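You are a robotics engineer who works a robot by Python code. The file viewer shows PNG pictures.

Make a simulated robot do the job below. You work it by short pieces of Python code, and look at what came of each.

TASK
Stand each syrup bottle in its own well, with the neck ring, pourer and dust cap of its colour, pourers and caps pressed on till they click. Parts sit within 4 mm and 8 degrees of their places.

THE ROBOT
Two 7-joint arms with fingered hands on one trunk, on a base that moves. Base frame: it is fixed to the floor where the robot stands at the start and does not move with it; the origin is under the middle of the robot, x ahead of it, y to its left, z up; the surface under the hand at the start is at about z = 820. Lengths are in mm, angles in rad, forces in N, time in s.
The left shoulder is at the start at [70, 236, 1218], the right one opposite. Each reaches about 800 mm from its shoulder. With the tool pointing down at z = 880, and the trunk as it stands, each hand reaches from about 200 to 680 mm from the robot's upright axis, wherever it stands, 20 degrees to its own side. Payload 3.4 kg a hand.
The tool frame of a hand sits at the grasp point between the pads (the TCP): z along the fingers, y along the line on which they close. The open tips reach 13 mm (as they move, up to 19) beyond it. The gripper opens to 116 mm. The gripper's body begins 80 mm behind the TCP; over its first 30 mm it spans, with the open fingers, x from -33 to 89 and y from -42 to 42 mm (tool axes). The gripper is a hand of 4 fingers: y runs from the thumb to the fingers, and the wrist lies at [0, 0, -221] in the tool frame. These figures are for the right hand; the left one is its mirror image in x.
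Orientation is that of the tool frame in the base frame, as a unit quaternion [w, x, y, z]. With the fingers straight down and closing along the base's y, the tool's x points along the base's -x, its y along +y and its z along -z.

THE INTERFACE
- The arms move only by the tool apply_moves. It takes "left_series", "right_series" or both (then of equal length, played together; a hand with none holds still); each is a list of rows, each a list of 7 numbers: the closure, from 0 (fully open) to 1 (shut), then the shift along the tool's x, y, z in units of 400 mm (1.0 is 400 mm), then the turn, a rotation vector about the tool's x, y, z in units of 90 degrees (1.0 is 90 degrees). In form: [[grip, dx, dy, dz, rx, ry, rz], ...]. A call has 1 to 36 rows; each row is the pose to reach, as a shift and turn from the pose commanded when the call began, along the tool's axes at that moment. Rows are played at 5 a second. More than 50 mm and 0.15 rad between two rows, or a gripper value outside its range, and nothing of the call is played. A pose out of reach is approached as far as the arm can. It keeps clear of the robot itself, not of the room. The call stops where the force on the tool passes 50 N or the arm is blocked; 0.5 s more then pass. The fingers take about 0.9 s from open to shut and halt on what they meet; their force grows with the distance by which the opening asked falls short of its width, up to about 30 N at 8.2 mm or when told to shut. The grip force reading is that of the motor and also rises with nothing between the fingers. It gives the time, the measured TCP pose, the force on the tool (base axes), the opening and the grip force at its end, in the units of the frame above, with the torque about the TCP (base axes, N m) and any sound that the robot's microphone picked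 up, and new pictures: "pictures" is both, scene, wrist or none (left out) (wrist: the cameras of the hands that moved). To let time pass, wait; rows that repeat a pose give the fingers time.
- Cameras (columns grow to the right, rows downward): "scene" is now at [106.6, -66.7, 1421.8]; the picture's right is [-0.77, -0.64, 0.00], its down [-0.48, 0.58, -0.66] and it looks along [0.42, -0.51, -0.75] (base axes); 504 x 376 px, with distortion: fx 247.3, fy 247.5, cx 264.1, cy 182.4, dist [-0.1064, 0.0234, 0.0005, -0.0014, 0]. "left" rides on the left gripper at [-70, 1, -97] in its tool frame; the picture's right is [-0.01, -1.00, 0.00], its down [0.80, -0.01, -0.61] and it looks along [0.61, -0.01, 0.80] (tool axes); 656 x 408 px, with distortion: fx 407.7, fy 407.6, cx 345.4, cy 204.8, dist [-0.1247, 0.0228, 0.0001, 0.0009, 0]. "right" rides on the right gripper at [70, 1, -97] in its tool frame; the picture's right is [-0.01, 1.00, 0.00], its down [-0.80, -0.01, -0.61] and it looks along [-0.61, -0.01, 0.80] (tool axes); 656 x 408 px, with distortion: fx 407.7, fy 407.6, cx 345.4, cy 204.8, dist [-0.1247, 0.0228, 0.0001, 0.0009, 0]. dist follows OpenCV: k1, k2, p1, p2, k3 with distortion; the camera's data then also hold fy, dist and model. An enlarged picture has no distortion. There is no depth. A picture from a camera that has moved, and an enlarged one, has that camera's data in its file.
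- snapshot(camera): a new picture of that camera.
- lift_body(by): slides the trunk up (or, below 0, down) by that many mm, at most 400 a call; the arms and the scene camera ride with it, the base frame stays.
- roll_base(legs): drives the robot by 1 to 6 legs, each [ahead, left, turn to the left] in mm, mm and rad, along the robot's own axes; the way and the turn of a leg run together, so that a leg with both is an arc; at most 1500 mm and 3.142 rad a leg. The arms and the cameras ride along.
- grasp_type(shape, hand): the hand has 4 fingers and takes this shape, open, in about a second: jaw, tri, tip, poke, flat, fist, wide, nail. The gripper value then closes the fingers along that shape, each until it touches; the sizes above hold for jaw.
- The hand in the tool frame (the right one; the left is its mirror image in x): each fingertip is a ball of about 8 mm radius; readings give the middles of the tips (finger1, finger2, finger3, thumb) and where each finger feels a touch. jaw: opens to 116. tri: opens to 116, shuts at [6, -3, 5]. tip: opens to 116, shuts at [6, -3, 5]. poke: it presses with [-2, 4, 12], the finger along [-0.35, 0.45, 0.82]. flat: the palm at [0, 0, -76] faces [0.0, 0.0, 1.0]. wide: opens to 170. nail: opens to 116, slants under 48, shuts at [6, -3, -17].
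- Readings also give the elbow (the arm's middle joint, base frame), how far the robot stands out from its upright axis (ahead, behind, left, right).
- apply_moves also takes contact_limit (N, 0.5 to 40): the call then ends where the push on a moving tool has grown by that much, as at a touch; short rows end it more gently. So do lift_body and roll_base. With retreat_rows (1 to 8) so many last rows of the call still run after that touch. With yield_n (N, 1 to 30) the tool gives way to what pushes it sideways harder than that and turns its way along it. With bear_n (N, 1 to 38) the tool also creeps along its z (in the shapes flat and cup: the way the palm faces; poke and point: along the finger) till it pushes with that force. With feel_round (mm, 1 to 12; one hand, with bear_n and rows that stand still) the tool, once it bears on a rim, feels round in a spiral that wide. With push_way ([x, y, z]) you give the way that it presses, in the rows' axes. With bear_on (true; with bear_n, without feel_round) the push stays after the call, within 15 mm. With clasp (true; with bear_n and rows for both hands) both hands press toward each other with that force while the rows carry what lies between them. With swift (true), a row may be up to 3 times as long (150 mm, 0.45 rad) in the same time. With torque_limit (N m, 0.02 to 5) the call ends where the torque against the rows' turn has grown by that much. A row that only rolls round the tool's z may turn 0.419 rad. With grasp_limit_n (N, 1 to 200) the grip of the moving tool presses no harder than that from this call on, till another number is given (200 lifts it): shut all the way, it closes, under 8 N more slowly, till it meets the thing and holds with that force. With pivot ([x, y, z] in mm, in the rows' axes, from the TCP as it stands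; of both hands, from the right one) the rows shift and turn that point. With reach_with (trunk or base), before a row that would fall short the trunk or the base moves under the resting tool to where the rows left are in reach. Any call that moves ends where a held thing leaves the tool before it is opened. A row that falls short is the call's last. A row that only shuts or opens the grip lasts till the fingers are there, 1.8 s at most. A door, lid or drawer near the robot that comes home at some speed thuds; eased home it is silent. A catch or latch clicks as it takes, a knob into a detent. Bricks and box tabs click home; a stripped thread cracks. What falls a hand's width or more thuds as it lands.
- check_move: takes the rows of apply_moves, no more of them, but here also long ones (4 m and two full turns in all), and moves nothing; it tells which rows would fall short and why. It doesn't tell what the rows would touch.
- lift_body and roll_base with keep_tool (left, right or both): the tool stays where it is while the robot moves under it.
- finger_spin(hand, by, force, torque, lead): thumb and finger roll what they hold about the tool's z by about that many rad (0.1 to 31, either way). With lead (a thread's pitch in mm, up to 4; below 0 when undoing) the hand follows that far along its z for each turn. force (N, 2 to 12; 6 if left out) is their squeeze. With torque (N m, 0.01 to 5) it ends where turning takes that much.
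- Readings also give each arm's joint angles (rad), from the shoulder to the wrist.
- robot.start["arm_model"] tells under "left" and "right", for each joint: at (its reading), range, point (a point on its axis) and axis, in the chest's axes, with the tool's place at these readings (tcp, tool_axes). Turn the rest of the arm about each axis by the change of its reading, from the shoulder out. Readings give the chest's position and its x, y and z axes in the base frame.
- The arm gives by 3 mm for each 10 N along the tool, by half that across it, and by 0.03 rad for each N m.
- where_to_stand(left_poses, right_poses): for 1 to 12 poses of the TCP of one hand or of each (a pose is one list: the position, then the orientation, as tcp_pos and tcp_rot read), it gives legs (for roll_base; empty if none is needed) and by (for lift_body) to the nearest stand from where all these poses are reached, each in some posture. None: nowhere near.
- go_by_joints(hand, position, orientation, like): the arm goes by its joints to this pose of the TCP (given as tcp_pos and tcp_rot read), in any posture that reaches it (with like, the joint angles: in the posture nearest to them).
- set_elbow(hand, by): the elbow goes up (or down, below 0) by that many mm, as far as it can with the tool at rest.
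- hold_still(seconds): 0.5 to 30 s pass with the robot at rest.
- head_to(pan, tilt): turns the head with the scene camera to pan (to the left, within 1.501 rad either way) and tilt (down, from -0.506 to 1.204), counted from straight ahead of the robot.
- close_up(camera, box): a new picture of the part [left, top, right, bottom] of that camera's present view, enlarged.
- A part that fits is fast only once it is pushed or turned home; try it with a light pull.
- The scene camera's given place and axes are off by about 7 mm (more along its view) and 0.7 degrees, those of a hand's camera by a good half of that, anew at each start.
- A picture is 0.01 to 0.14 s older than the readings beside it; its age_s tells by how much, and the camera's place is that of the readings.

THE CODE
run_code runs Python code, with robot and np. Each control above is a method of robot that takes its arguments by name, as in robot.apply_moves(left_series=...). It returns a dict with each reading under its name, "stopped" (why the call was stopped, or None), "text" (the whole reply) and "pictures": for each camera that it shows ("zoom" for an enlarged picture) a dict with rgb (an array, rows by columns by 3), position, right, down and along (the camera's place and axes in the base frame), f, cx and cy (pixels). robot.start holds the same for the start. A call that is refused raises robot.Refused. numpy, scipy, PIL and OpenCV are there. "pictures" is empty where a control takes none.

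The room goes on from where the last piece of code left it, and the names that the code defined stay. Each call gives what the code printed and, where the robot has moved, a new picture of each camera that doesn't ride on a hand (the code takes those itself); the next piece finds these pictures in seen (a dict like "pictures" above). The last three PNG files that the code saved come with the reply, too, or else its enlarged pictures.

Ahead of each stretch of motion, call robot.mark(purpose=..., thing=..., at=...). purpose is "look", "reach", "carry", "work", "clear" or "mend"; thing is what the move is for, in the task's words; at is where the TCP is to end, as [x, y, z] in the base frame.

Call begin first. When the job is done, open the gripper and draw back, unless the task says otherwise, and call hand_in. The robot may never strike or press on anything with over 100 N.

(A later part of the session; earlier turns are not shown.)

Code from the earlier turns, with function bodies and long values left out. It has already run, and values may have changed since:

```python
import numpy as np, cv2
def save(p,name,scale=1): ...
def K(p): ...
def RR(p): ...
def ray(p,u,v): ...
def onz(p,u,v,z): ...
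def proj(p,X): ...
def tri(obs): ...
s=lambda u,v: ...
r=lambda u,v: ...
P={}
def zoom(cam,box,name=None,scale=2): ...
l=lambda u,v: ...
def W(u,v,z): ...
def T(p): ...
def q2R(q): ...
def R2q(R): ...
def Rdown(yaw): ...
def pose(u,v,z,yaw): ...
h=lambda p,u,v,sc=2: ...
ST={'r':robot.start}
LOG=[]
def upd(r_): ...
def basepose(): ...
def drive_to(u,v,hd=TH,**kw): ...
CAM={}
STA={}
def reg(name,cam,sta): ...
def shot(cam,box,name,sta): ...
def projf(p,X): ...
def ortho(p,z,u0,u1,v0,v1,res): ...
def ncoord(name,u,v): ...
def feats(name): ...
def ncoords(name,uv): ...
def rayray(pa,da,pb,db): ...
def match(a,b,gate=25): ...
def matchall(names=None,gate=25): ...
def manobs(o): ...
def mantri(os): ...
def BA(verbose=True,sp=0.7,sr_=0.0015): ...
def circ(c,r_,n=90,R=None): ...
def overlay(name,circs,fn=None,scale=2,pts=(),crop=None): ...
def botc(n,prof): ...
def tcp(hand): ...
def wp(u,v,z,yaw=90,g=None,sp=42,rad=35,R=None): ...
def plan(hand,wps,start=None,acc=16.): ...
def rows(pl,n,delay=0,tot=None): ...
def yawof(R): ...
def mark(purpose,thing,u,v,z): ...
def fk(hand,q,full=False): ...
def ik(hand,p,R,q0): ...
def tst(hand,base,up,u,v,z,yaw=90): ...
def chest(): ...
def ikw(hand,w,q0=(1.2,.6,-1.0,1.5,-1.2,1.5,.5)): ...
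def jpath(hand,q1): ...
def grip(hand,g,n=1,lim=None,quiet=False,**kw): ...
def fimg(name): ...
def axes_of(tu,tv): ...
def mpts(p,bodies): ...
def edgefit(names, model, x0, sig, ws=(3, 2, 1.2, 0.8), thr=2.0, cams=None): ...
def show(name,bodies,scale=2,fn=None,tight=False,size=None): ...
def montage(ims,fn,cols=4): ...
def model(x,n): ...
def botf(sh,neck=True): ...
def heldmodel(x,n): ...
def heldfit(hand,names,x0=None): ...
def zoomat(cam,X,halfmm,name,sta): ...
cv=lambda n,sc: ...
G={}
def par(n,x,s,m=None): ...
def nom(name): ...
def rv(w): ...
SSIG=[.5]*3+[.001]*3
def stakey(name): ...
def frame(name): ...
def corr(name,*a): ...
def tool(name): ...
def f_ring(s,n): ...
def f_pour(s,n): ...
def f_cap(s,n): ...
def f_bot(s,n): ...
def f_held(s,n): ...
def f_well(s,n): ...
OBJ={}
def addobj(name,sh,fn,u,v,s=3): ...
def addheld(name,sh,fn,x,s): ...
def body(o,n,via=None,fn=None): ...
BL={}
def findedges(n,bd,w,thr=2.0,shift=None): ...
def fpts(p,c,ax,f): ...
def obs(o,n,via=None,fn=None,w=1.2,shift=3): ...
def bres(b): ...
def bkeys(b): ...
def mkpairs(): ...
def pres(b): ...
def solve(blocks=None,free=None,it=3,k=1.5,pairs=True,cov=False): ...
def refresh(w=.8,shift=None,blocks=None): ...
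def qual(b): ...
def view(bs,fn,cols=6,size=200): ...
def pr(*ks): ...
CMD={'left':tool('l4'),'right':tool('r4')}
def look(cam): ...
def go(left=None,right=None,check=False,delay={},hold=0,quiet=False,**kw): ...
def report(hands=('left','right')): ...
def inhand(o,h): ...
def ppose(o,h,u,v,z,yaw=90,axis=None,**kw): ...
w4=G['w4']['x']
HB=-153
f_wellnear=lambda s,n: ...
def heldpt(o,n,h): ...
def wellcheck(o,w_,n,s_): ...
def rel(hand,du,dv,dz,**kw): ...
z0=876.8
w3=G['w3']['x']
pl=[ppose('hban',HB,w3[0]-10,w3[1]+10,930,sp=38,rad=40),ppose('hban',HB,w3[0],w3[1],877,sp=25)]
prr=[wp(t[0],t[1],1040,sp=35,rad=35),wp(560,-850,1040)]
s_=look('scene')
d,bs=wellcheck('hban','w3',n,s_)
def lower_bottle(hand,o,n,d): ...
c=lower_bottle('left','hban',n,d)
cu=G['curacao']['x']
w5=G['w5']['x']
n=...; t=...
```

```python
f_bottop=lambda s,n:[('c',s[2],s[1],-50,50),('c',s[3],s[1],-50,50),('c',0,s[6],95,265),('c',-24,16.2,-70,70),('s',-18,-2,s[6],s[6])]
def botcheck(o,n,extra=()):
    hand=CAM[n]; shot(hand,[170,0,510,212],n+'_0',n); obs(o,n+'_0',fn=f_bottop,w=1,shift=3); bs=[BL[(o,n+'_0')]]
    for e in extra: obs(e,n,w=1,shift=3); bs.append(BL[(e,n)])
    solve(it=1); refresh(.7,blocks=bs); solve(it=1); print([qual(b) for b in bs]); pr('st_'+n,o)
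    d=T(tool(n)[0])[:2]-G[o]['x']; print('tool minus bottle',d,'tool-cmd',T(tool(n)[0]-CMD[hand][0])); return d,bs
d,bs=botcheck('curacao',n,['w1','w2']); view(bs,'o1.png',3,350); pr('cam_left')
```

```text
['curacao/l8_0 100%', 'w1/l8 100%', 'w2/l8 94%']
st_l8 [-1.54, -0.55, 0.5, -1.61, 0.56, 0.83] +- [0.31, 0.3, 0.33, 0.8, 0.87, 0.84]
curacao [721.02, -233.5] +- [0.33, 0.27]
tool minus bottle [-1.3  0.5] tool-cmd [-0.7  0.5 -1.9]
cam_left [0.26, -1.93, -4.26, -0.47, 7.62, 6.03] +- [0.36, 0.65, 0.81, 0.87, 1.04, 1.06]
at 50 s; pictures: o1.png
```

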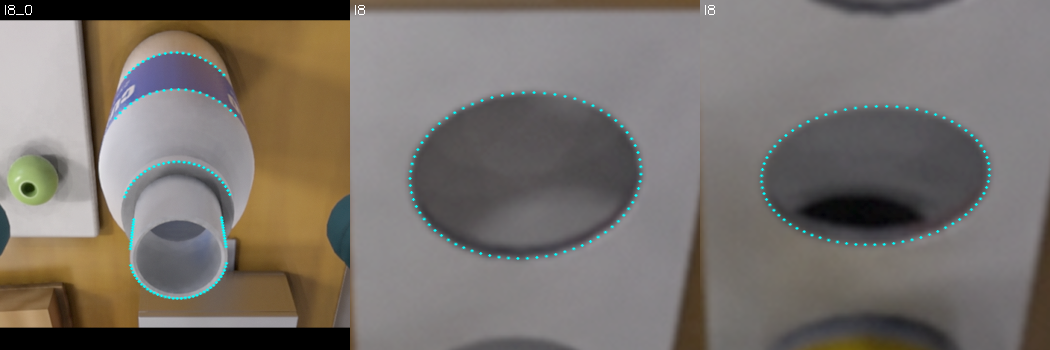

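```python
HS=[1.]*3+[.0015]*3
for k in G:
    if k.startswith('st_') and k[3] in 'lr': G[k]['s']=np.array(HS)
def stakey(name):
    k='st_'+STA[name]
    if k not in G: par(k,[0]*6,SSIG if CAM[name]=='scene' else HS)
    return k
def take_bottle(o,ho,d):
    t=T(CMD['left'][0]); go(left=[rel('left',-d[0],-d[1],-15,sp=30,rad=0),rel('left',-d[0],-d[1],920-t[2],g=.45,sp=30)],quiet=True)
    grip('left',1,lim=20); tc=np.array(ST['r'].get('left_touch',[]))
    if len(tc)<3: return False
    addheld(ho,'sh_bot',f_held,[0,.4,-56,0,0],[.5,.5,3,.03,.03]); return True
def fitheld(ho,n):
    hand=CAM[n]; shot(hand,[200,0,500,190],n+'_0',n); shot(hand,[200,220,500,408],n+'_1',n)
    obs(ho,n+'_0',w=2.5,shift=None); obs(ho,n+'_1',w=2.5,shift=None); bs=[BL[(ho,n+'_0')],BL[(ho,n+'_1')]]
    for w in (2,1.2,.7): solve(bs,free=[ho],it=1); refresh(w,blocks=bs)
    solve(bs,free=[ho],it=1); print(ho,np.round(G[ho]['x'],3).tolist(),[qual(b) for b in bs]); return bs
if take_bottle('curacao','hcur',d):
    n=look('left'); fitheld('hcur',n); t=T(CMD['left'][0])
    mark('carry','curacao syrup bottle',w5[0],w5[1],922)
    path=[wp(t[0],t[1],1010,sp=35,rad=35),wp(668,-420,1032,rad=60),wp(668,-690,1032,rad=40),ppose('hcur',HB,w5[0],w5[1],920,sp=30,rad=25),ppose('hcur',HB,w5[0],w5[1],877,sp=25)]
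    r_=go(left=path,check=True)
    if 'every row is in reach' in r_['text']:
        go(left=path); n=look('left'); fitheld('hcur',n); s_=look('scene'); zoomat('scene',W(w5[0],w5[1],885),60,s_+'_0',s_)
        d,bs=wellcheck('hcur','w5',n,s_); view(bs,'o1.png',4,300); save(P[n],'o2.png',1.5)
```

```text
t 53.6 stopped: None
  left [ 721.7 -234.2  919.5] yaw 89.9 tilt [0. 0.] F [-0.3  0.7  0.4] gap 33.3 gf 14.0 j [1.41, 1.17, -1.61, 1.63, -1.65, 1.39, 0.46]
  > left_mean force: [-0.14, 0.0, -0.18]
  > left_touch: [[-14.8, 22.4, 3.8], [15.2, 21.3, 3.6], [14.7, -20.0, 4.4], [-15.8, -18.9, 4.4]]
tips [[-18.6, 25.0, 4.0], [18.6, 23.1, 4.5], [19.2, -24.3, 3.7], [-19.8, -22.8, 3.6]]
hcur [0.173, 1.645, -55.891, -0.008, -0.013] ['hcur/l9_0 58%', 'hcur/l9_1 32%']
20 rows; every row is in reach
t 59.0 stopped: None
  left [ 746.9 -723.5  974.6] yaw 89.9 tilt [-0.6 -0.4] F [ 0.7 -0.2 -0.1] gap 33.7 gf 13.6 j [1.56, -0.32, -1.62, 0.7, -1.53, 1.53, 1.01]
  > left_touch: [[-15.6, 20.6, 3.7], [15.1, 19.3, 3.5], [15.1, -21.5, 4.7], [-16.4, -19.4, 3.6]]
hcur [-0.02, 0.967, -57.548, -0.004, -0.009] ['hcur/l10_0 55%', 'hcur/l10_1 36%']
['hcur/l10_0 37%', 'w5/l10_0 83%', 'hcur/s14_0 92%', 'w5/s14_0 100%']
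st_l10 [-0.63, -0.25, -1.06, 0.4, -0.71, -0.08] +- [0.52, 0.53, 0.52, 1.33, 1.36, 1.49]
st_s14 [0.2, 0.07, 0.09, -0.08, -0.14, 0.31] +- [0.43, 0.43, 0.46, 0.75, 0.76, 0.91]
bottom [ 745.9 -724.6  878.2] minus well [1.7 0.6] tilt [0.1 0.1] tool-cmd [1.  0.6 0.1]
at 59 s; pictures: scene, o1.png, o2.png
```

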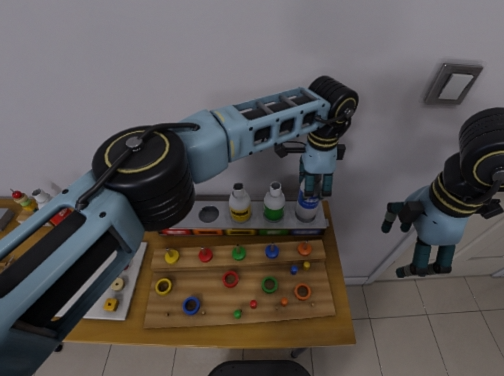

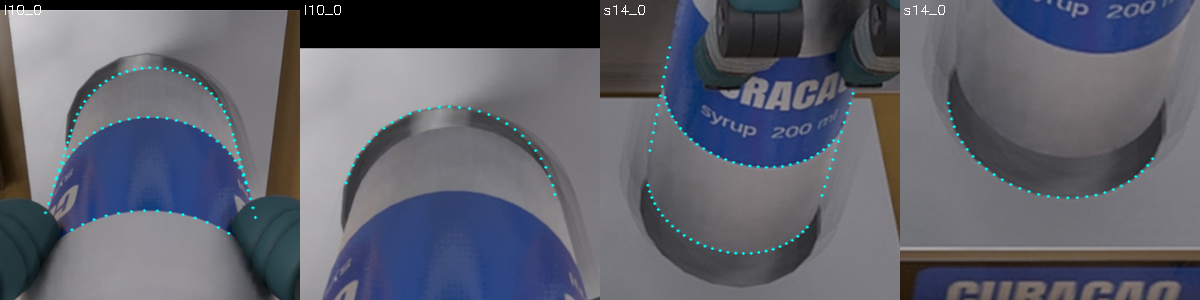

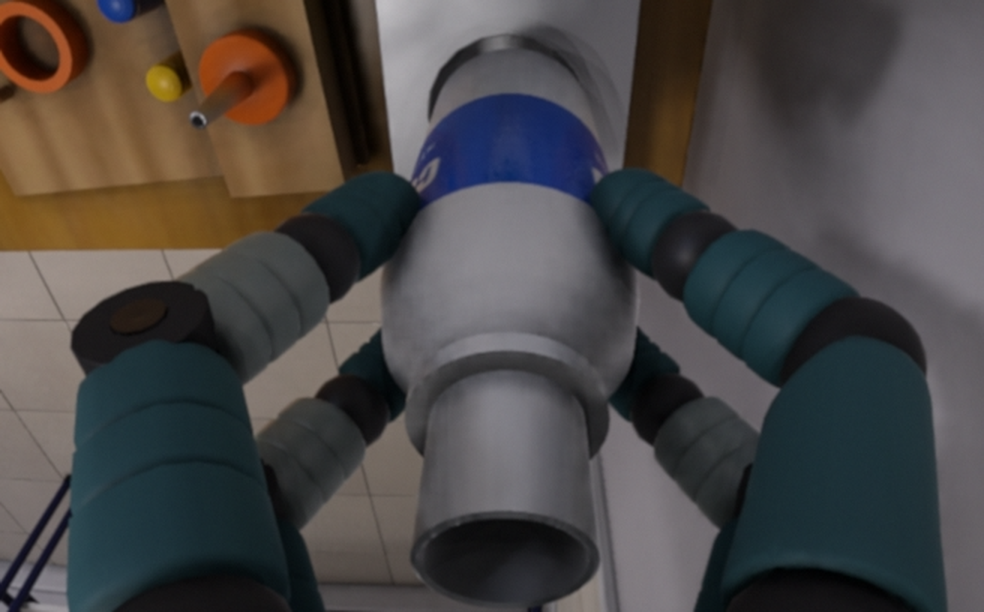

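```python
c=lower_bottle('left','hcur',n,d+[.2,0])
def next_bottle(done,o):
    t=T(CMD['left'][0]); x=G[o]['x']
    mark('clear',done+' syrup bottle',t[0],t[1],1030)
    grip('left',.45,quiet=True)
    mark('reach',o+' syrup bottle',x[0],x[1],920)
    go(left=[wp(t[0],t[1],1037,sp=35,rad=33),wp(x[0],x[1],1037,g=.42,rad=30,sp=46),wp(x[0],x[1],1000,sp=30)])
    return look('left')
if c[2]<830:
    n=next_bottle('curacao','mango'); d,bs=botcheck('mango',n,['w1']); view(bs,'o1.png',3,350); save(P[n],'o2.png',1.5)
```

```text
t 62.5 stopped: stopped in row 15 (left hand): the force on the tool changed by as much as was asked; the commanded pose now lies on the row's line, as far along as the tool got
  left [ 743.3 -725.3  923.9] yaw 89.9 tilt [-0.8 -0.5] F [0.4 0.3 0.4] gap 33.5 gf 17.9 j [1.46, -0.34, -1.67, 0.65, -1.57, 1.45, 0.99]
  > left_touch: [[-15.3, 20.9, 4.5], [15.5, 19.9, 3.8], [14.8, -20.0, 4.4], [-15.8, -18.8, 4.0]]
  > stopped in row 15 (left hand): the force on the tool changed by as much as was asked; the commanded pose now lies on the row's line, as far along as the tool got
bottom [ 743.1 -725.6  828.1]
t 69.1 stopped: None
  left [ 743.2 -152.2  998.3] yaw 89.9 tilt [-0.1  0.1] F [-0.3  0.1  0.5] gap 64.8 gf 0.0 j [1.59, 1.19, -1.57, 1.38, -1.57, 1.58, 0.19]
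['mango/l13_0 96%', 'w1/l13 100%']
st_l13 [-0.76, -0.33, -0.75, 0.33, -0.55, 0.66] +- [0.43, 0.41, 0.48, 1.07, 1.22, 1.07]
mango [743.51, -153.69] +- [0.42, 0.37]
tool minus bottle [-0.6  1.1] tool-cmd [-0.5  1.2 -1.8]
at 69 s; pictures: scene, o1.png, o2.png
```

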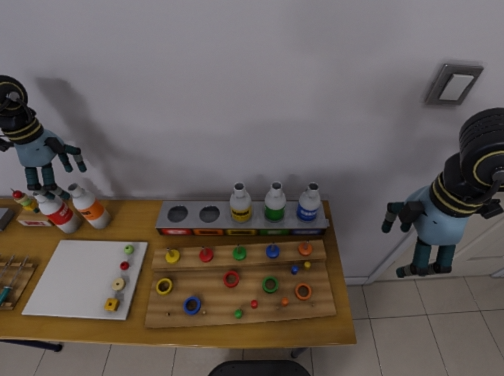

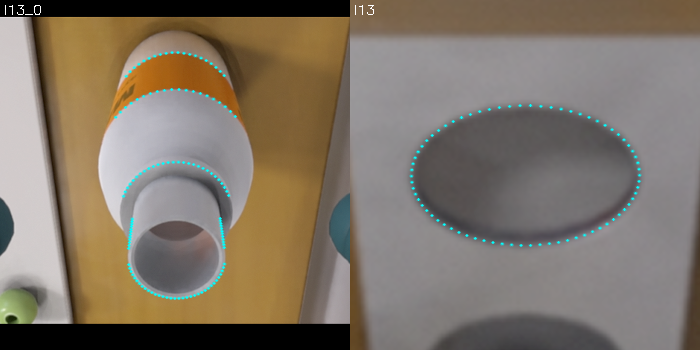

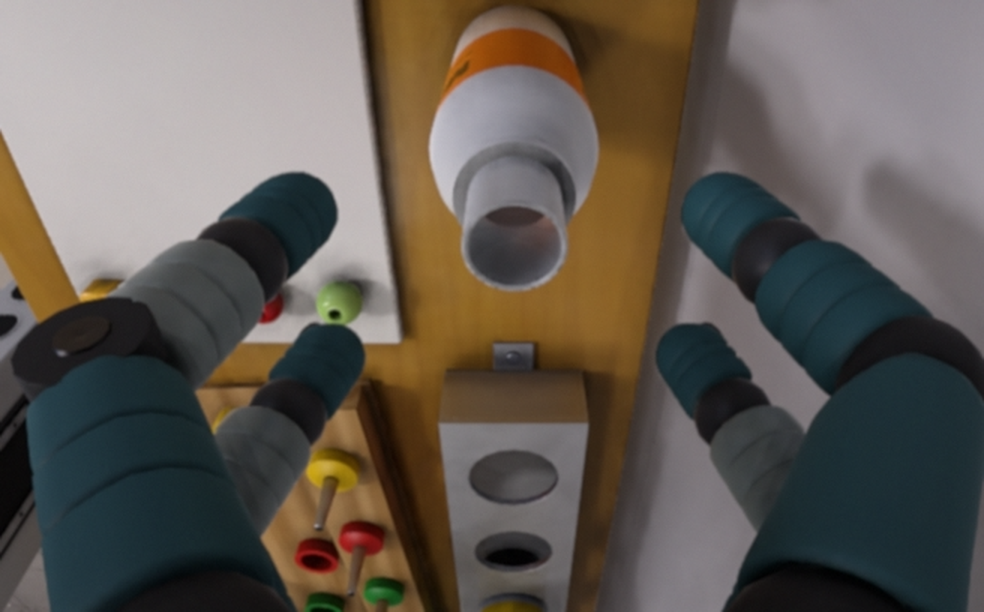

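```python
def bring(o,ho,w_,d):
    if not take_bottle(o,ho,d): return None
    n=look('left'); t=T(CMD['left'][0]); wx=G[w_]['x']
    mark('carry',o+' syrup bottle',wx[0],wx[1],922)
    path=[wp(t[0],t[1],1015,sp=35,rad=35),ppose(ho,HB,wx[0],wx[1],920,rad=25),ppose(ho,HB,wx[0],wx[1],877,sp=25)]
    go(left=path); n=look('left'); fitheld(ho,n); s_=look('scene'); zoomat('scene',W(wx[0],wx[1],885),60,s_+'_0',s_)
    d,bs=wellcheck(ho,w_,n,s_); view(bs,'o1.png',4,300); return n,d
n,d=bring('mango','hman','w2',d)
```

```text
t 72.6 stopped: None
  left [ 744.3 -154.7  918.8] yaw 89.9 tilt [-0.1  0.1] F [0.4 0.  0.1] gap 35.2 gf 14.3 j [1.43, 1.16, -1.61, 1.35, -1.59, 1.4, 0.19]
  > left_mean force: [0.12, -0.12, -0.02]
  > left_touch: [[-17.1, 21.4, 4.5], [16.1, 18.7, 4.2], [16.0, -18.9, 4.2], [-16.6, -20.6, 3.9]]
tips [[-18.3, 26.6, 3.6], [18.6, 24.2, 3.9], [18.9, -22.1, 4.4], [-18.9, -24.0, 3.6]]
t 76.7 stopped: None
  left [ 744.4 -468.8  973.9] yaw 89.9 tilt [-0.   0.2] F [-0.8 -0.8  0.4] gap 34.8 gf 14.3 j [1.54, 0.61, -1.6, 1.59, -1.6, 1.53, 0.98]
  > left_touch: [[-16.2, 21.5, 4.0], [16.0, 19.0, 4.4], [16.2, -19.1, 3.8], [-15.9, -19.9, 3.7]]
hman [-1.675, 0.87, -57.104, 0.001, -0.007] ['hman/l15_0 57%', 'hman/l15_1 36%']
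['hman/l15_0 58%', 'w2/l15_0 93%', 'hman/s15_0 93%', 'w2/s15_0 26%']
st_l15 [-0.76, 0.65, -1.09, 2.34, 0.37, -0.27] +- [0.44, 0.43, 0.47, 1.35, 1.38, 1.49]
st_s15 [0.07, 0.55, 0.05, 0.43, -0.16, 0.91] +- [0.44, 0.42, 0.47, 0.8, 0.68, 0.9]
bottom [ 744.7 -466.8  876.7] minus well [0.3 3.9] tilt [-0.2 -0. ] tool-cmd [ 0.5  2.3 -1.1]
at 77 s; pictures: scene, o1.png
```

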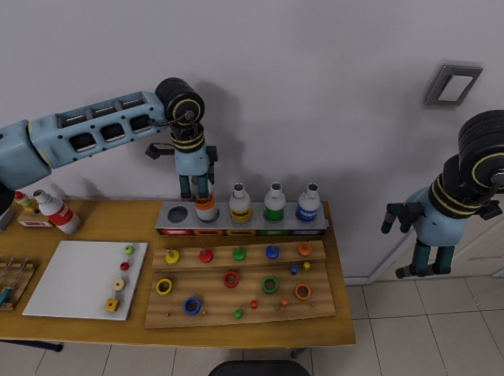

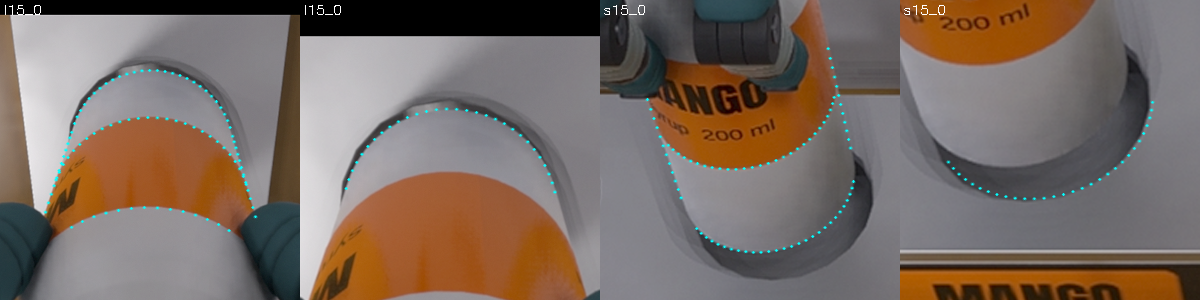

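```python
for k in (('w2',n+'_0'),('w2','s15_0'),('hman','s15_0')): BL.pop(k)
G['st_'+n]['x'][:]=0; G['st_s15']['x'][:]=0; solve(it=1)
zoomat('scene',W(744,-430,870),60,'s15_1','s15')
print(T(P['s15']['position']),T(P['s14']['position']),T(P['s13']['position']),T(P['sB0']['position']))
show('s15_1',[body('w1','s15'),body('w2','s15'),body('hman','s15',via=n)],2,'o1.png'); show(n+'_0',[body('w2',n),body('hman',n)],1.8,'o2.png')
```

```text
[ 376.9 -603.  1419.4] [ 376.9 -604.6 1416.7] [ 377.  -603.5 1421. ] [ 376.9 -601.  1420.1]
at 77 s; pictures: o1.png, o2.png
```

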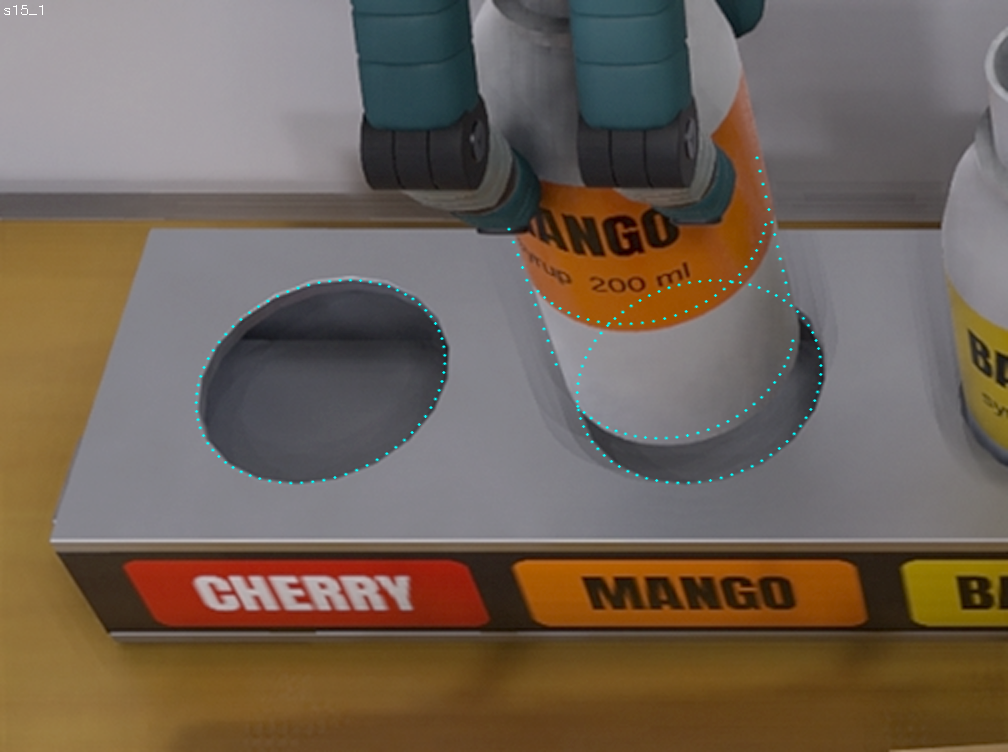

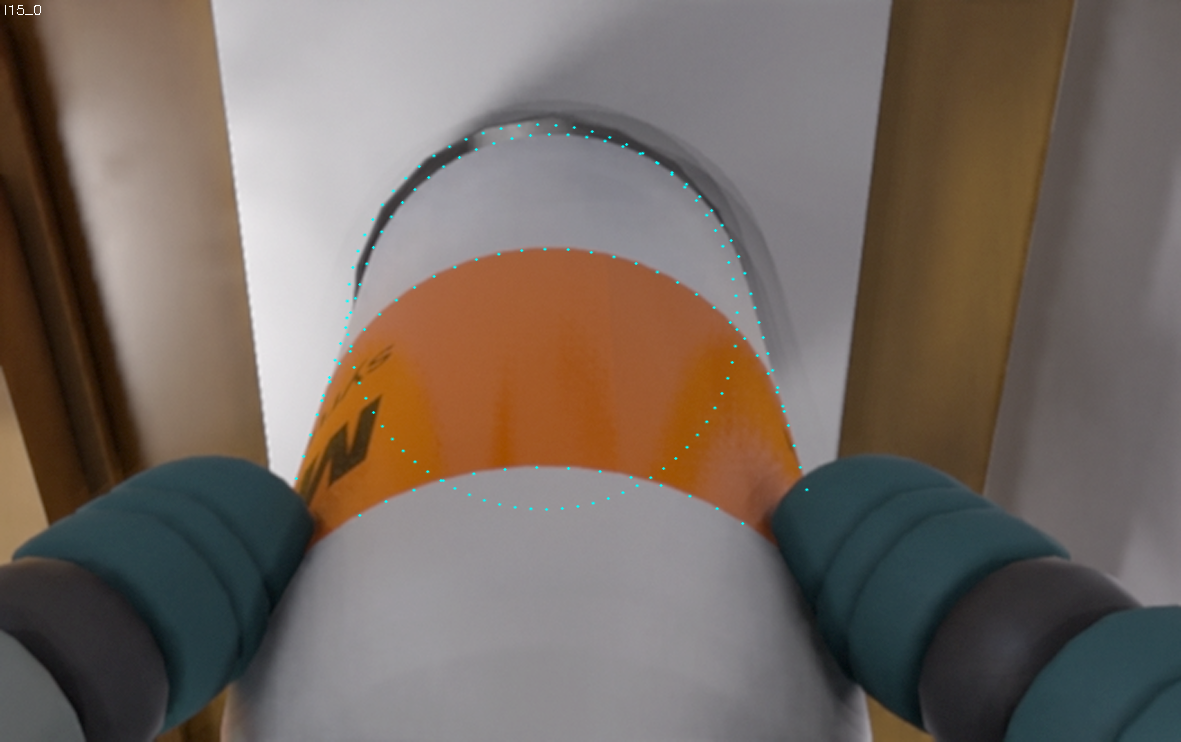

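```python
def wellcheck(o,w_,n,s_,sn=None,anch=()):
    sn=sn or s_+'_0'
    obs(o,n+'_0',w=1,shift=1.5); obs(o,sn,via=n,w=1,shift=2.5); obs(w_,sn,fn=lambda s,n:[('c',0,s[1],-50,70)],w=.8,shift=.8)
    bs=[BL[k] for k in ((o,n+'_0'),(o,sn),(w_,sn))]
    for a in anch: obs(a,sn,w=1,shift=2); bs.append(BL[(a,sn)])
    solve(it=1); obs(w_,n+'_0',fn=f_wellnear,w=.7,shift=.8); bs.append(BL[(w_,n+'_0')]); solve(it=1); refresh(.6,blocks=bs); solve(it=1); print([qual(b) for b in bs]); pr('st_'+n,'st_'+s_)
    c,a=heldpt(o,n,HB); d=T(c)[:2]-G[w_]['x']; print('bottom',T(c),'minus well',np.round(d,2),'tilt',np.degrees(T(a)[:2]),'tool-cmd',T(tool(n)[0]-CMD[CAM[n]][0])); return d,bs
d,bs=wellcheck('hman','w2',n,'s15','s15_1',['w1']); view(bs,'o1.png',3,380)
```

```text
['hman/l15_0 58%', 'hman/s15_1 96%', 'w2/s15_1 100%', 'w1/s15_1 100%', 'w2/l15_0 90%']
st_l15 [-1.16, -0.06, -0.61, -0.03, 0.17, -0.12] +- [0.44, 0.41, 0.46, 1.3, 1.38, 1.49]
st_s15 [0.18, 0.15, 0.06, 0.13, -0.21, 0.63] +- [0.41, 0.41, 0.44, 0.75, 0.66, 0.8]
bottom [ 745.  -467.9  877.4] minus well [0.6 2.6] tilt [-0.3  0. ] tool-cmd [ 0.7  1.3 -0.5]
at 77 s; pictures: o1.png
```

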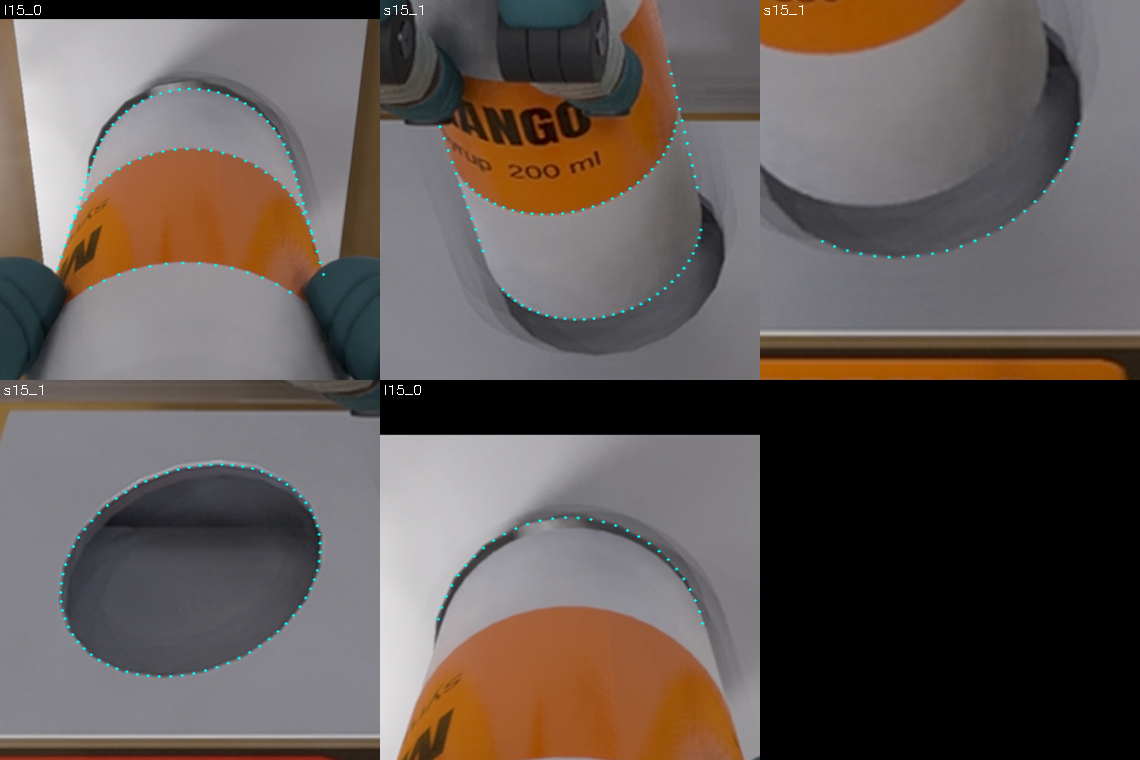

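```python
c=lower_bottle('left','hman',n,d)
if c[2]<830:
    n=next_bottle('mango','cherry'); d,bs=botcheck('cherry',n,['w1']); view(bs,'o1.png',3,350); save(P[n],'o2.png',1.5)
```

```text
t 80.3 stopped: stopped in row 15 (left hand): the force on the tool changed by as much as was asked; the commanded pose now lies on the row's line, as far along as the tool got
  left [ 744.  -471.4  923.3] yaw 89.9 tilt [-0.   0.2] F [-0.3 -0.1 -0.8] gap 34.7 gf 18.1 j [1.46, 0.59, -1.64, 1.57, -1.66, 1.44, 0.98]
  > left_touch: [[-15.6, 21.3, 4.5], [15.8, 19.3, 3.8], [15.1, -19.6, 4.3], [-15.4, -19.7, 4.6]]
  > stopped in row 15 (left hand): the force on the tool changed by as much as was asked; the commanded pose now lies on the row's line, as far along as the tool got
bottom [ 744.6 -469.7  826.7]
t 85.7 stopped: None
  left [724.7 -69.  998.2] yaw 89.9 tilt [ 0.1 -0.1] F [ 0.7 -0.5 -0.5] gap 65.1 gf 0.1 j [1.53, 1.25, -1.5, 1.2, -1.59, 1.59, -0.05]
['cherry/l18_0 93%', 'w1/l18 91%']
st_l18 [-0.73, -0.75, -0.05, -0.06, -0.11, -0.08] +- [0.4, 0.37, 0.43, 0.97, 1.2, 0.95]
cherry [727.13, -69.47] +- [0.39, 0.35]
tool minus bottle [-1.6 -0.4] tool-cmd [-1.6 -0.3 -1.7]
at 86 s; pictures: scene, o1.png, o2.png
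```

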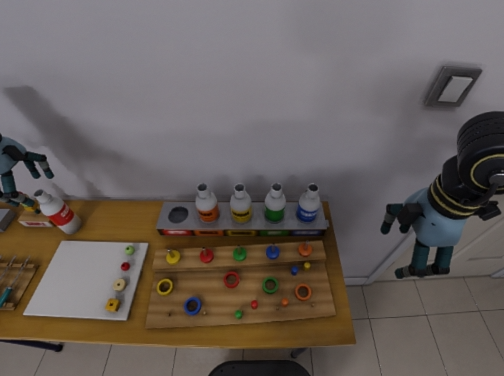

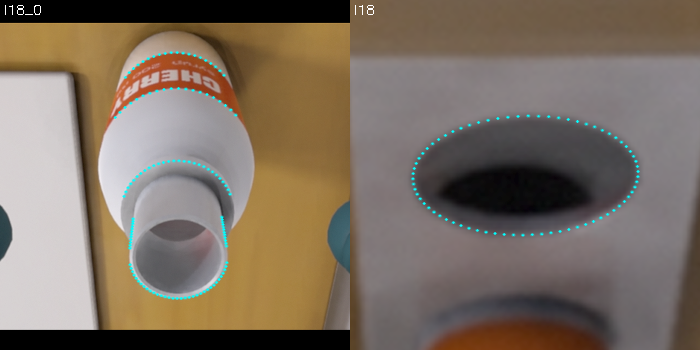

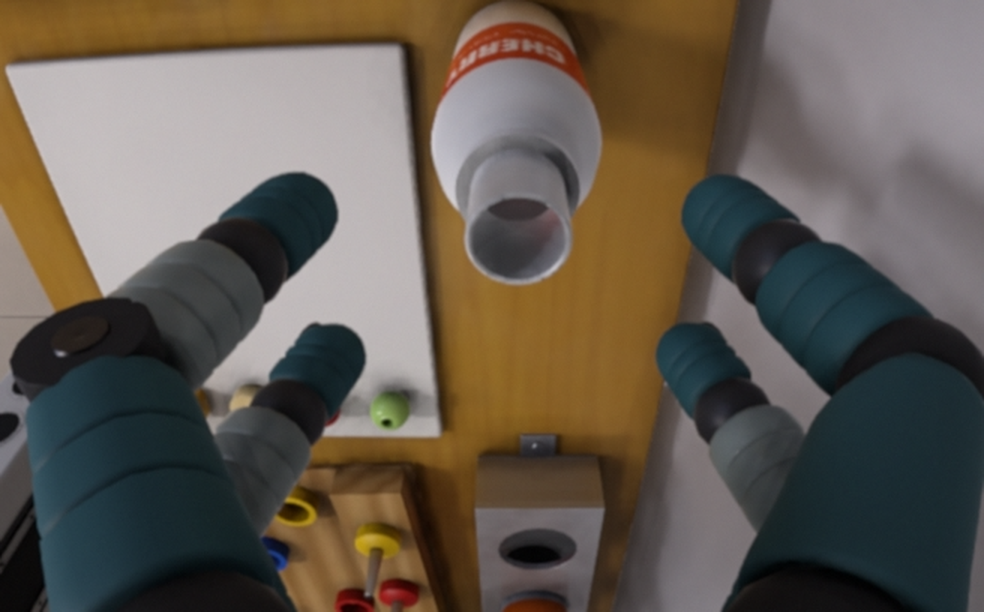

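```python
n,d=bring('cherry','hche','w1',d)
```

```text
t 89.1 stopped: None
  left [727.7 -70.3 918.9] yaw 90.1 tilt [ 0.1 -0.1] F [ 0.2 -0.5 -0.9] gap 36.8 gf 14.1 j [1.37, 1.22, -1.54, 1.15, -1.57, 1.39, -0.07]
  > left_mean force: [0.09, 0.11, 0.01]
  > left_touch: [[-16.2, 21.2, 3.3], [15.8, 20.4, 4.5], [15.4, -17.5, 4.1], [-16.6, -20.7, 3.9]]
tips [[-18.6, 26.4, 3.7], [18.3, 23.9, 3.8], [18.7, -22.5, 3.6], [-17.8, -25.2, 4.3]]
t 93.4 stopped: None
  left [ 742.4 -387.2  974.5] yaw 90.1 tilt [ 0.1 -0.1] F [-0.1 -0.8 -0.2] gap 35.6 gf 20.1 j [1.51, 0.84, -1.56, 1.67, -1.61, 1.54, 0.83]
  > left_touch: [[-15.8, 21.5, 4.0], [15.9, 19.4, 3.9], [16.0, -18.5, 4.4], [-17.7, -20.0, 3.0]]
hche [-1.867, 0.8, -56.59, 0.003, -0.005] ['hche/l20_0 54%', 'hche/l20_1 35%']
['hche/l20_0 55%', 'hche/s16_0 93%', 'w1/s16_0 100%', 'w1/l20_0 90%']
st_l20 [-0.94, 0.01, 0.64, -0.66, 0.39, -0.15] +- [0.41, 0.39, 0.42, 1.31, 1.37, 1.49]
st_s16 [0.13, 0.05, 0.1, 0.28, -0.43, 0.09] +- [0.44, 0.42, 0.46, 0.8, 0.66, 0.88]
bottom [ 742.8 -385.5  877.4] minus well [-1.8  0.2] tilt [-0.3  0.3] tool-cmd [-1.8 -1.1 -0.3]
at 93 s; pictures: scene, o1.png
```

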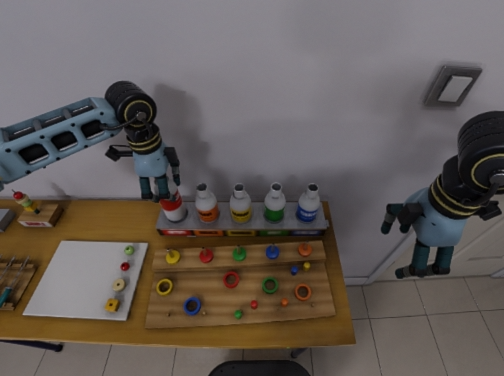

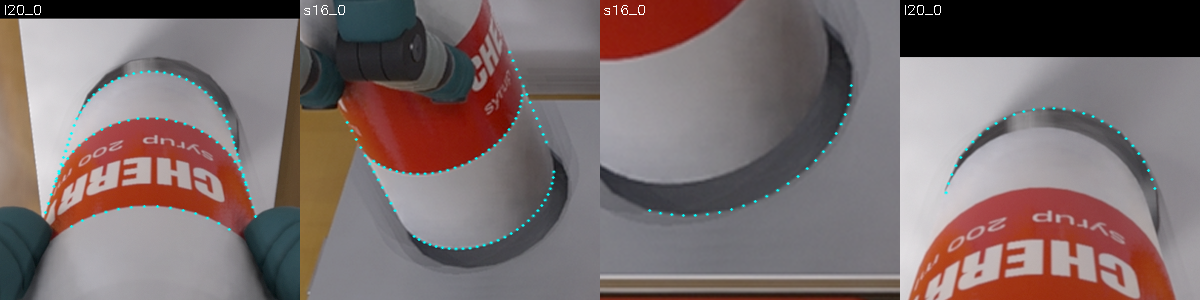

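```python
c=lower_bottle('left','hche',n,d)
if c[2]<830:
    t=T(CMD['left'][0]); mark('clear','cherry syrup bottle',620,-270,1050)
    grip('left',.45,quiet=True)
    go(left=[wp(t[0],t[1],1040,sp=35,rad=35),wp(620,-270,1050)])
s_=look('scene')
for i,v in enumerate((-428,-556,-684)): zoomat('scene',W(744,v,930),75,s_+'_%d'%i,s_)
COL=['R','O','Y','G','B']; FL=dict(R='cherry',O='mango',Y='banana',G='mint',B='curacao'); CN=dict(R='red',O='orange',Y='yellow',G='green',B='blue')
par('sh_neck',[979.5,12.45,11,23,16.2,26.07,-107.2,-57.8],[2,.1,.1,2,1,.1,.3,.3])
def f_neck(s,n): return [('c',0,s[2],95,265),('c',0,s[2],-80,80),('s',-18,-2,s[1],s[1]),('c',-s[3]-2.5,s[4],-70,70),('c',s[7],s[5],-70,70),('c',s[6],s[5],-60,60)]
for i,c_ in enumerate(COL): addobj('neck'+c_,'sh_neck',f_neck,*G['w%d'%(i+1)]['x'])
bs=[]
for c_,i in (('R',0),('O',0),('Y',1),('G',2),('B',2)): obs('neck'+c_,s_+'_%d'%i,w=1.5,shift=3); bs.append(BL[('neck'+c_,s_+'_%d'%i)])
for k,bx in enumerate(([140,225,260,315],[222,225,342,315])): shot('scene',bx,s_+'_p%d'%k,s_)
for o,k in (('ringY',0),('ringR',0),('ringG',1),('ringO',1),('capB',1),('capY',1)): obs(o,s_+'_p%d'%k,w=1,shift=2); bs.append(BL[(o,s_+'_p%d'%k)])
solve(it=1); refresh(.7,blocks=bs); solve(it=1); print([qual(b) for b in bs]); pr('sh_neck',*['neck'+c_ for c_ in COL]); view(bs[:5],'o1.png',3,400)
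```

```text
t 97.2 stopped: stopped in row 16 (left hand): the force on the tool changed by as much as was asked; the commanded pose now lies on the row's line, as far along as the tool got
  left [ 745.6 -387.8  922.9] yaw 90.1 tilt [ 0.1 -0.1] F [-0.1  0.2  2.1] gap 35.6 gf 20.8 j [1.42, 0.81, -1.6, 1.62, -1.68, 1.44, 0.82]
  > left_touch: [[-15.8, 20.7, 4.1], [15.2, 19.6, 4.2], [15.8, -17.7, 3.9], [-17.3, -19.8, 2.6]]
  > stopped in row 16 (left hand): the force on the tool changed by as much as was asked; the commanded pose now lies on the row's line, as far along as the tool got
bottom [ 746.4 -385.9  827.5]
t 100.8 stopped: None
  left [ 618.  -270.8 1047.7] yaw 90.1 tilt [ 0.1 -0.2] F [-0.5  0.4 -0.7] gap 63.4 gf 0.2 j [1.58, 1.46, -1.4, 2.16, -1.47, 1.71, 0.7]
['neckR/s17_0 97%', 'neckO/s17_0 97%', 'neckY/s17_1 92%', 'neckG/s17_2 93%', 'neckB/s17_2 94%', 'ringY/s17_p0 95%', 'ringR/s17_p0 97%', 'ringG/s17_p1 100%', 'ringO/s17_p1 98%', 'capB/s17_p1 96%', 'capY/s17_p1 100%']
sh_neck [980.36, 12.49, 10.89, 21.32, 16.38, 26.09, -107.23, -57.94] +- [1.1, 0.05, 0.04, 0.42, 0.26, 0.09, 0.24, 0.18]
neckR [745.27, -385.46] +- [0.82, 0.57]
neckO [743.7, -471.0] +- [0.82, 0.45]
neckY [742.96, -556.07] +- [0.82, 0.38]
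neckG [745.42, -641.27] +- [0.84, 0.38]
neckB [743.66, -726.01] +- [0.85, 0.45]
at 101 s; pictures: scene, o1.png
```

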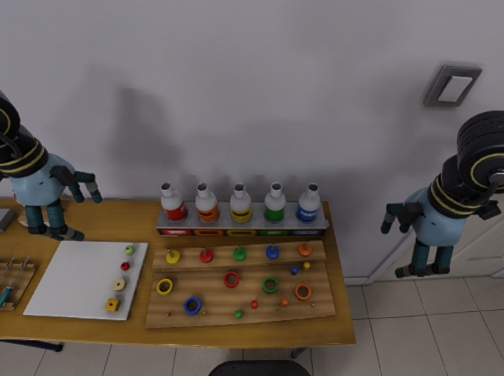

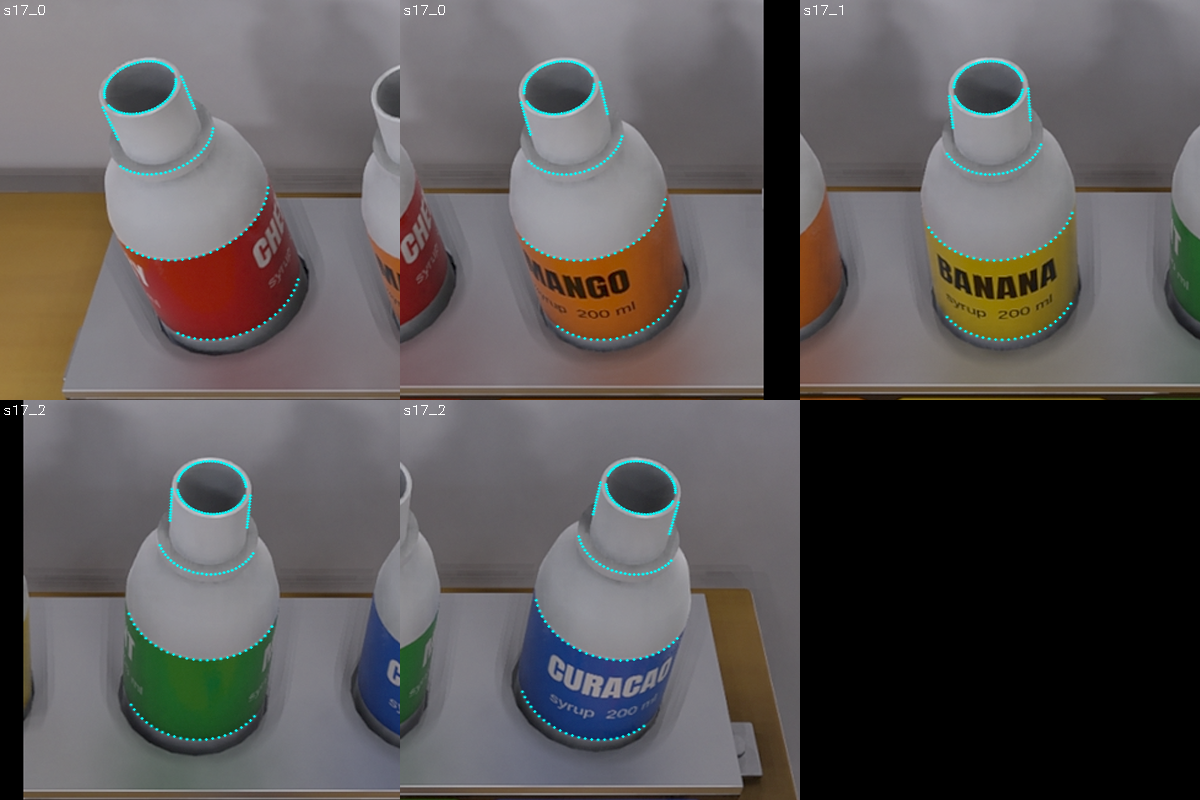

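```python
def intool(n,u,v,x):
    p=corr(n); o,r_=ray(p,u,v); t,R=tool(n); o=R.T@(o-t); r_=R.T@r_; return o+r_*(x-o[0])/r_[0]
print('gap33 knuckle',intool('r2',891/1.5,316/1.5,31),'dist joint',intool('r2',703/1.5,252/1.5,19),'tip',intool('r2',635/1.5,203/1.5,19),'thumbside knuckle',intool('r2',150/1.5,362/1.5,19),intool('r2',325/1.5,252/1.5,19))
print('gap116 knuckle',intool('r1',955/1.5,338/1.5,31),'dist joint',intool('r1',878/1.5,250/1.5,19),'tip',intool('r1',862/1.5,208/1.5,19))
print('gap71 knuckle',intool('l1',85/1.5,335/1.5,-31),'dist joint',intool('l1',238/1.5,252/1.5,-19),'tip',intool('l1',297/1.5,205/1.5,-19))
print([ (r_['right_finger_gap'],r_['right_fingertips'][0]) for r_ in LOG[-3:]],ST['r']['left_fingertips'])
for o in ([('sB0_6',109,476,2),('rA_0',752,434,1.6),('a2',50,392,2)],[('sB0_6',161,251,2),('rA_0',781,552,1.6)]): X,e=mantri(o); print('step corner',T(X),e)
print('step right',T(onz(corr('sB0_3'),849/2,153/2,850)),T(onz(corr('sB0_3'),813/2,6/2,850)))
for nme,u,v in (('sB0_3',749,530),('sB0_3',464,551),('sB0_3',174,572)): print('peg',T(onz(corr(nme),u/2,v/2,836)))
for o in ([('a2',366,612,2),('rA_0',528,141,1.6)],[('a2',591,535,2),('rA_0',285,160,1.6)]): X,e=mantri(o); print('peg',T(X),e)
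# pourer shape again
def f_pour(s,n): return [('c',-2,s[1],100,150),('c',-2,s[1],210,260),('c',-s[2],s[1],-75,75),('c',0,s[4],-75,75),('c',s[3],s[5]-.8,0,360)]
for c_ in COL: OBJ['pour'+c_]['fn']=f_pour
par('sh_pour',[861.5,15.8,12,35,5,2.5],[4,1,2,4,1,1])
for c_,k in (('Y',0),('R',0),('G',1),('B',1),('O',1)): obs('pour'+c_,s_+'_p%d'%k,w=1.5,shift=2)
zoomat('scene',W(643,-600,865),40,s_+'_p2',s_); obs('pourG',s_+'_p2',w=1.5,shift=2); obs('pourB',s_+'_p2',w=1.5,shift=2)
bs=[b for b in BL.values() if b['o'].startswith('pour')]
for w in (2,1.2,.7): refresh(w,blocks=bs); solve(bs,free=['sh_pour']+['pour'+c_ for c_ in COL],it=1)
solve(it=1); pr('sh_pour','sh_ring','sh_cap',*[k for k in G if k[:4] in('pour','ring') or k[:3]=='cap']); print([qual(b) for b in bs]); view(bs,'o1.png',6,200)
zoomat('scene',W(560,-560,835),70,s_+'_p3',s_); save(P[s_+'_p3'],'o2.png',2)
```

```text
gap33 knuckle [ 31.   44.5 -42.5] dist joint [ 19.   32.  -10.2] tip [19.  23.1  6.9] thumbside knuckle [ 19.  -48.9 -37.4] [ 19.  -31.1 -10. ]
gap116 knuckle [ 31.   50.4 -46.6] dist joint [19.  63.5 -9. ] tip [19.  67.7  6.2]
gap71 knuckle [-31.   48.6 -48.2] dist joint [-19.   46.6 -11.8] tip [-19.  41.   5.]
[(63.8, [19.0, 39.4, 4.2]), (63.8, [19.0, 39.4, 4.2]), (63.8, [19.0, 39.4, 4.2])] [[-19.2, 40.7, 4.9], [18.3, 40.0, 4.3], [19.0, -39.8, 4.1], [-19.4, -39.9, 4.5]]
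step corner [ 601.8 -347.2  847.7] [0.3, 0.9, 0.8]
step corner [ 650.6 -344.6  848.7] [0.2, 0.2]
step right [ 627.3 -765.   850. ] [ 676.8 -762.1  850. ]
peg [ 524.8 -721.9  836. ]
peg [ 519.9 -642.5  836. ]
peg [ 515.1 -563.3  836. ]
peg [ 504.3 -402.4  835.2] [0.2, 0.2]
peg [ 509.4 -482.5  835.1] [0.0, 0.0]
sh_pour [860.39, 16.03, 12.72, 35.63, 4.7, 2.51] +- [0.81, 0.05, 0.2, 0.13, 0.07, 0.02]
sh_ring [837.95, 17.99, 13.1, 11.64] +- [0.8, 0.02, 0.02, 0.11]
sh_cap [825.99, 7.41, 17.03, 6.81, 22.15] +- [0.81, 0.03, 2.0, 0.08, 0.18]
ringY [564.04, -383.79] +- [0.35, 0.33]
ringB [523.77, -454.51] +- [0.37, 0.35]
ringR [584.03, -536.82] +- [0.38, 0.35]
ringG [571.06, -627.61] +- [0.41, 0.38]
ringO [554.08, -702.52] +- [0.44, 0.4]
pourY [629.54, -395.47] +- [0.35, 0.33]
pourR [634.61, -475.28] +- [0.36, 0.34]
pourG [639.78, -555.0] +- [0.38, 0.35]
pourB [644.9, -634.74] +- [0.41, 0.37]
pourO [650.08, -714.5] +- [0.44, 0.4]
capG [506.2, -557.68] +- [0.4, 0.37]
capR [527.23, -591.56] +- [0.41, 0.38]
capO [531.39, -658.88] +- [0.43, 0.39]
capB [603.92, -686.6] +- [0.44, 0.39]
capY [613.94, -716.78] +- [0.45, 0.41]
['pourY/sB0_6 96%', 'pourY/rA_0 96%', 'pourY/a2 100%', 'pourR/sB0_6 96%', 'pourR/a2 86%', 'pourG/sB0_3 100%', 'pourG/a2 89%', 'pourG/rA_0 84%', 'pourB/a2 56%', 'pourO/sB0_3 97%', 'pourY/s17_p0 98%', 'pourR/s17_p0 100%', 'pourG/s17_p1 100%', 'pourB/s17_p1 100%', 'pourO/s17_p1 98%', 'pourG/s17_p2 98%', 'pourB/s17_p2 99%']
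at 101 s; pictures: o1.png, o2.png
```

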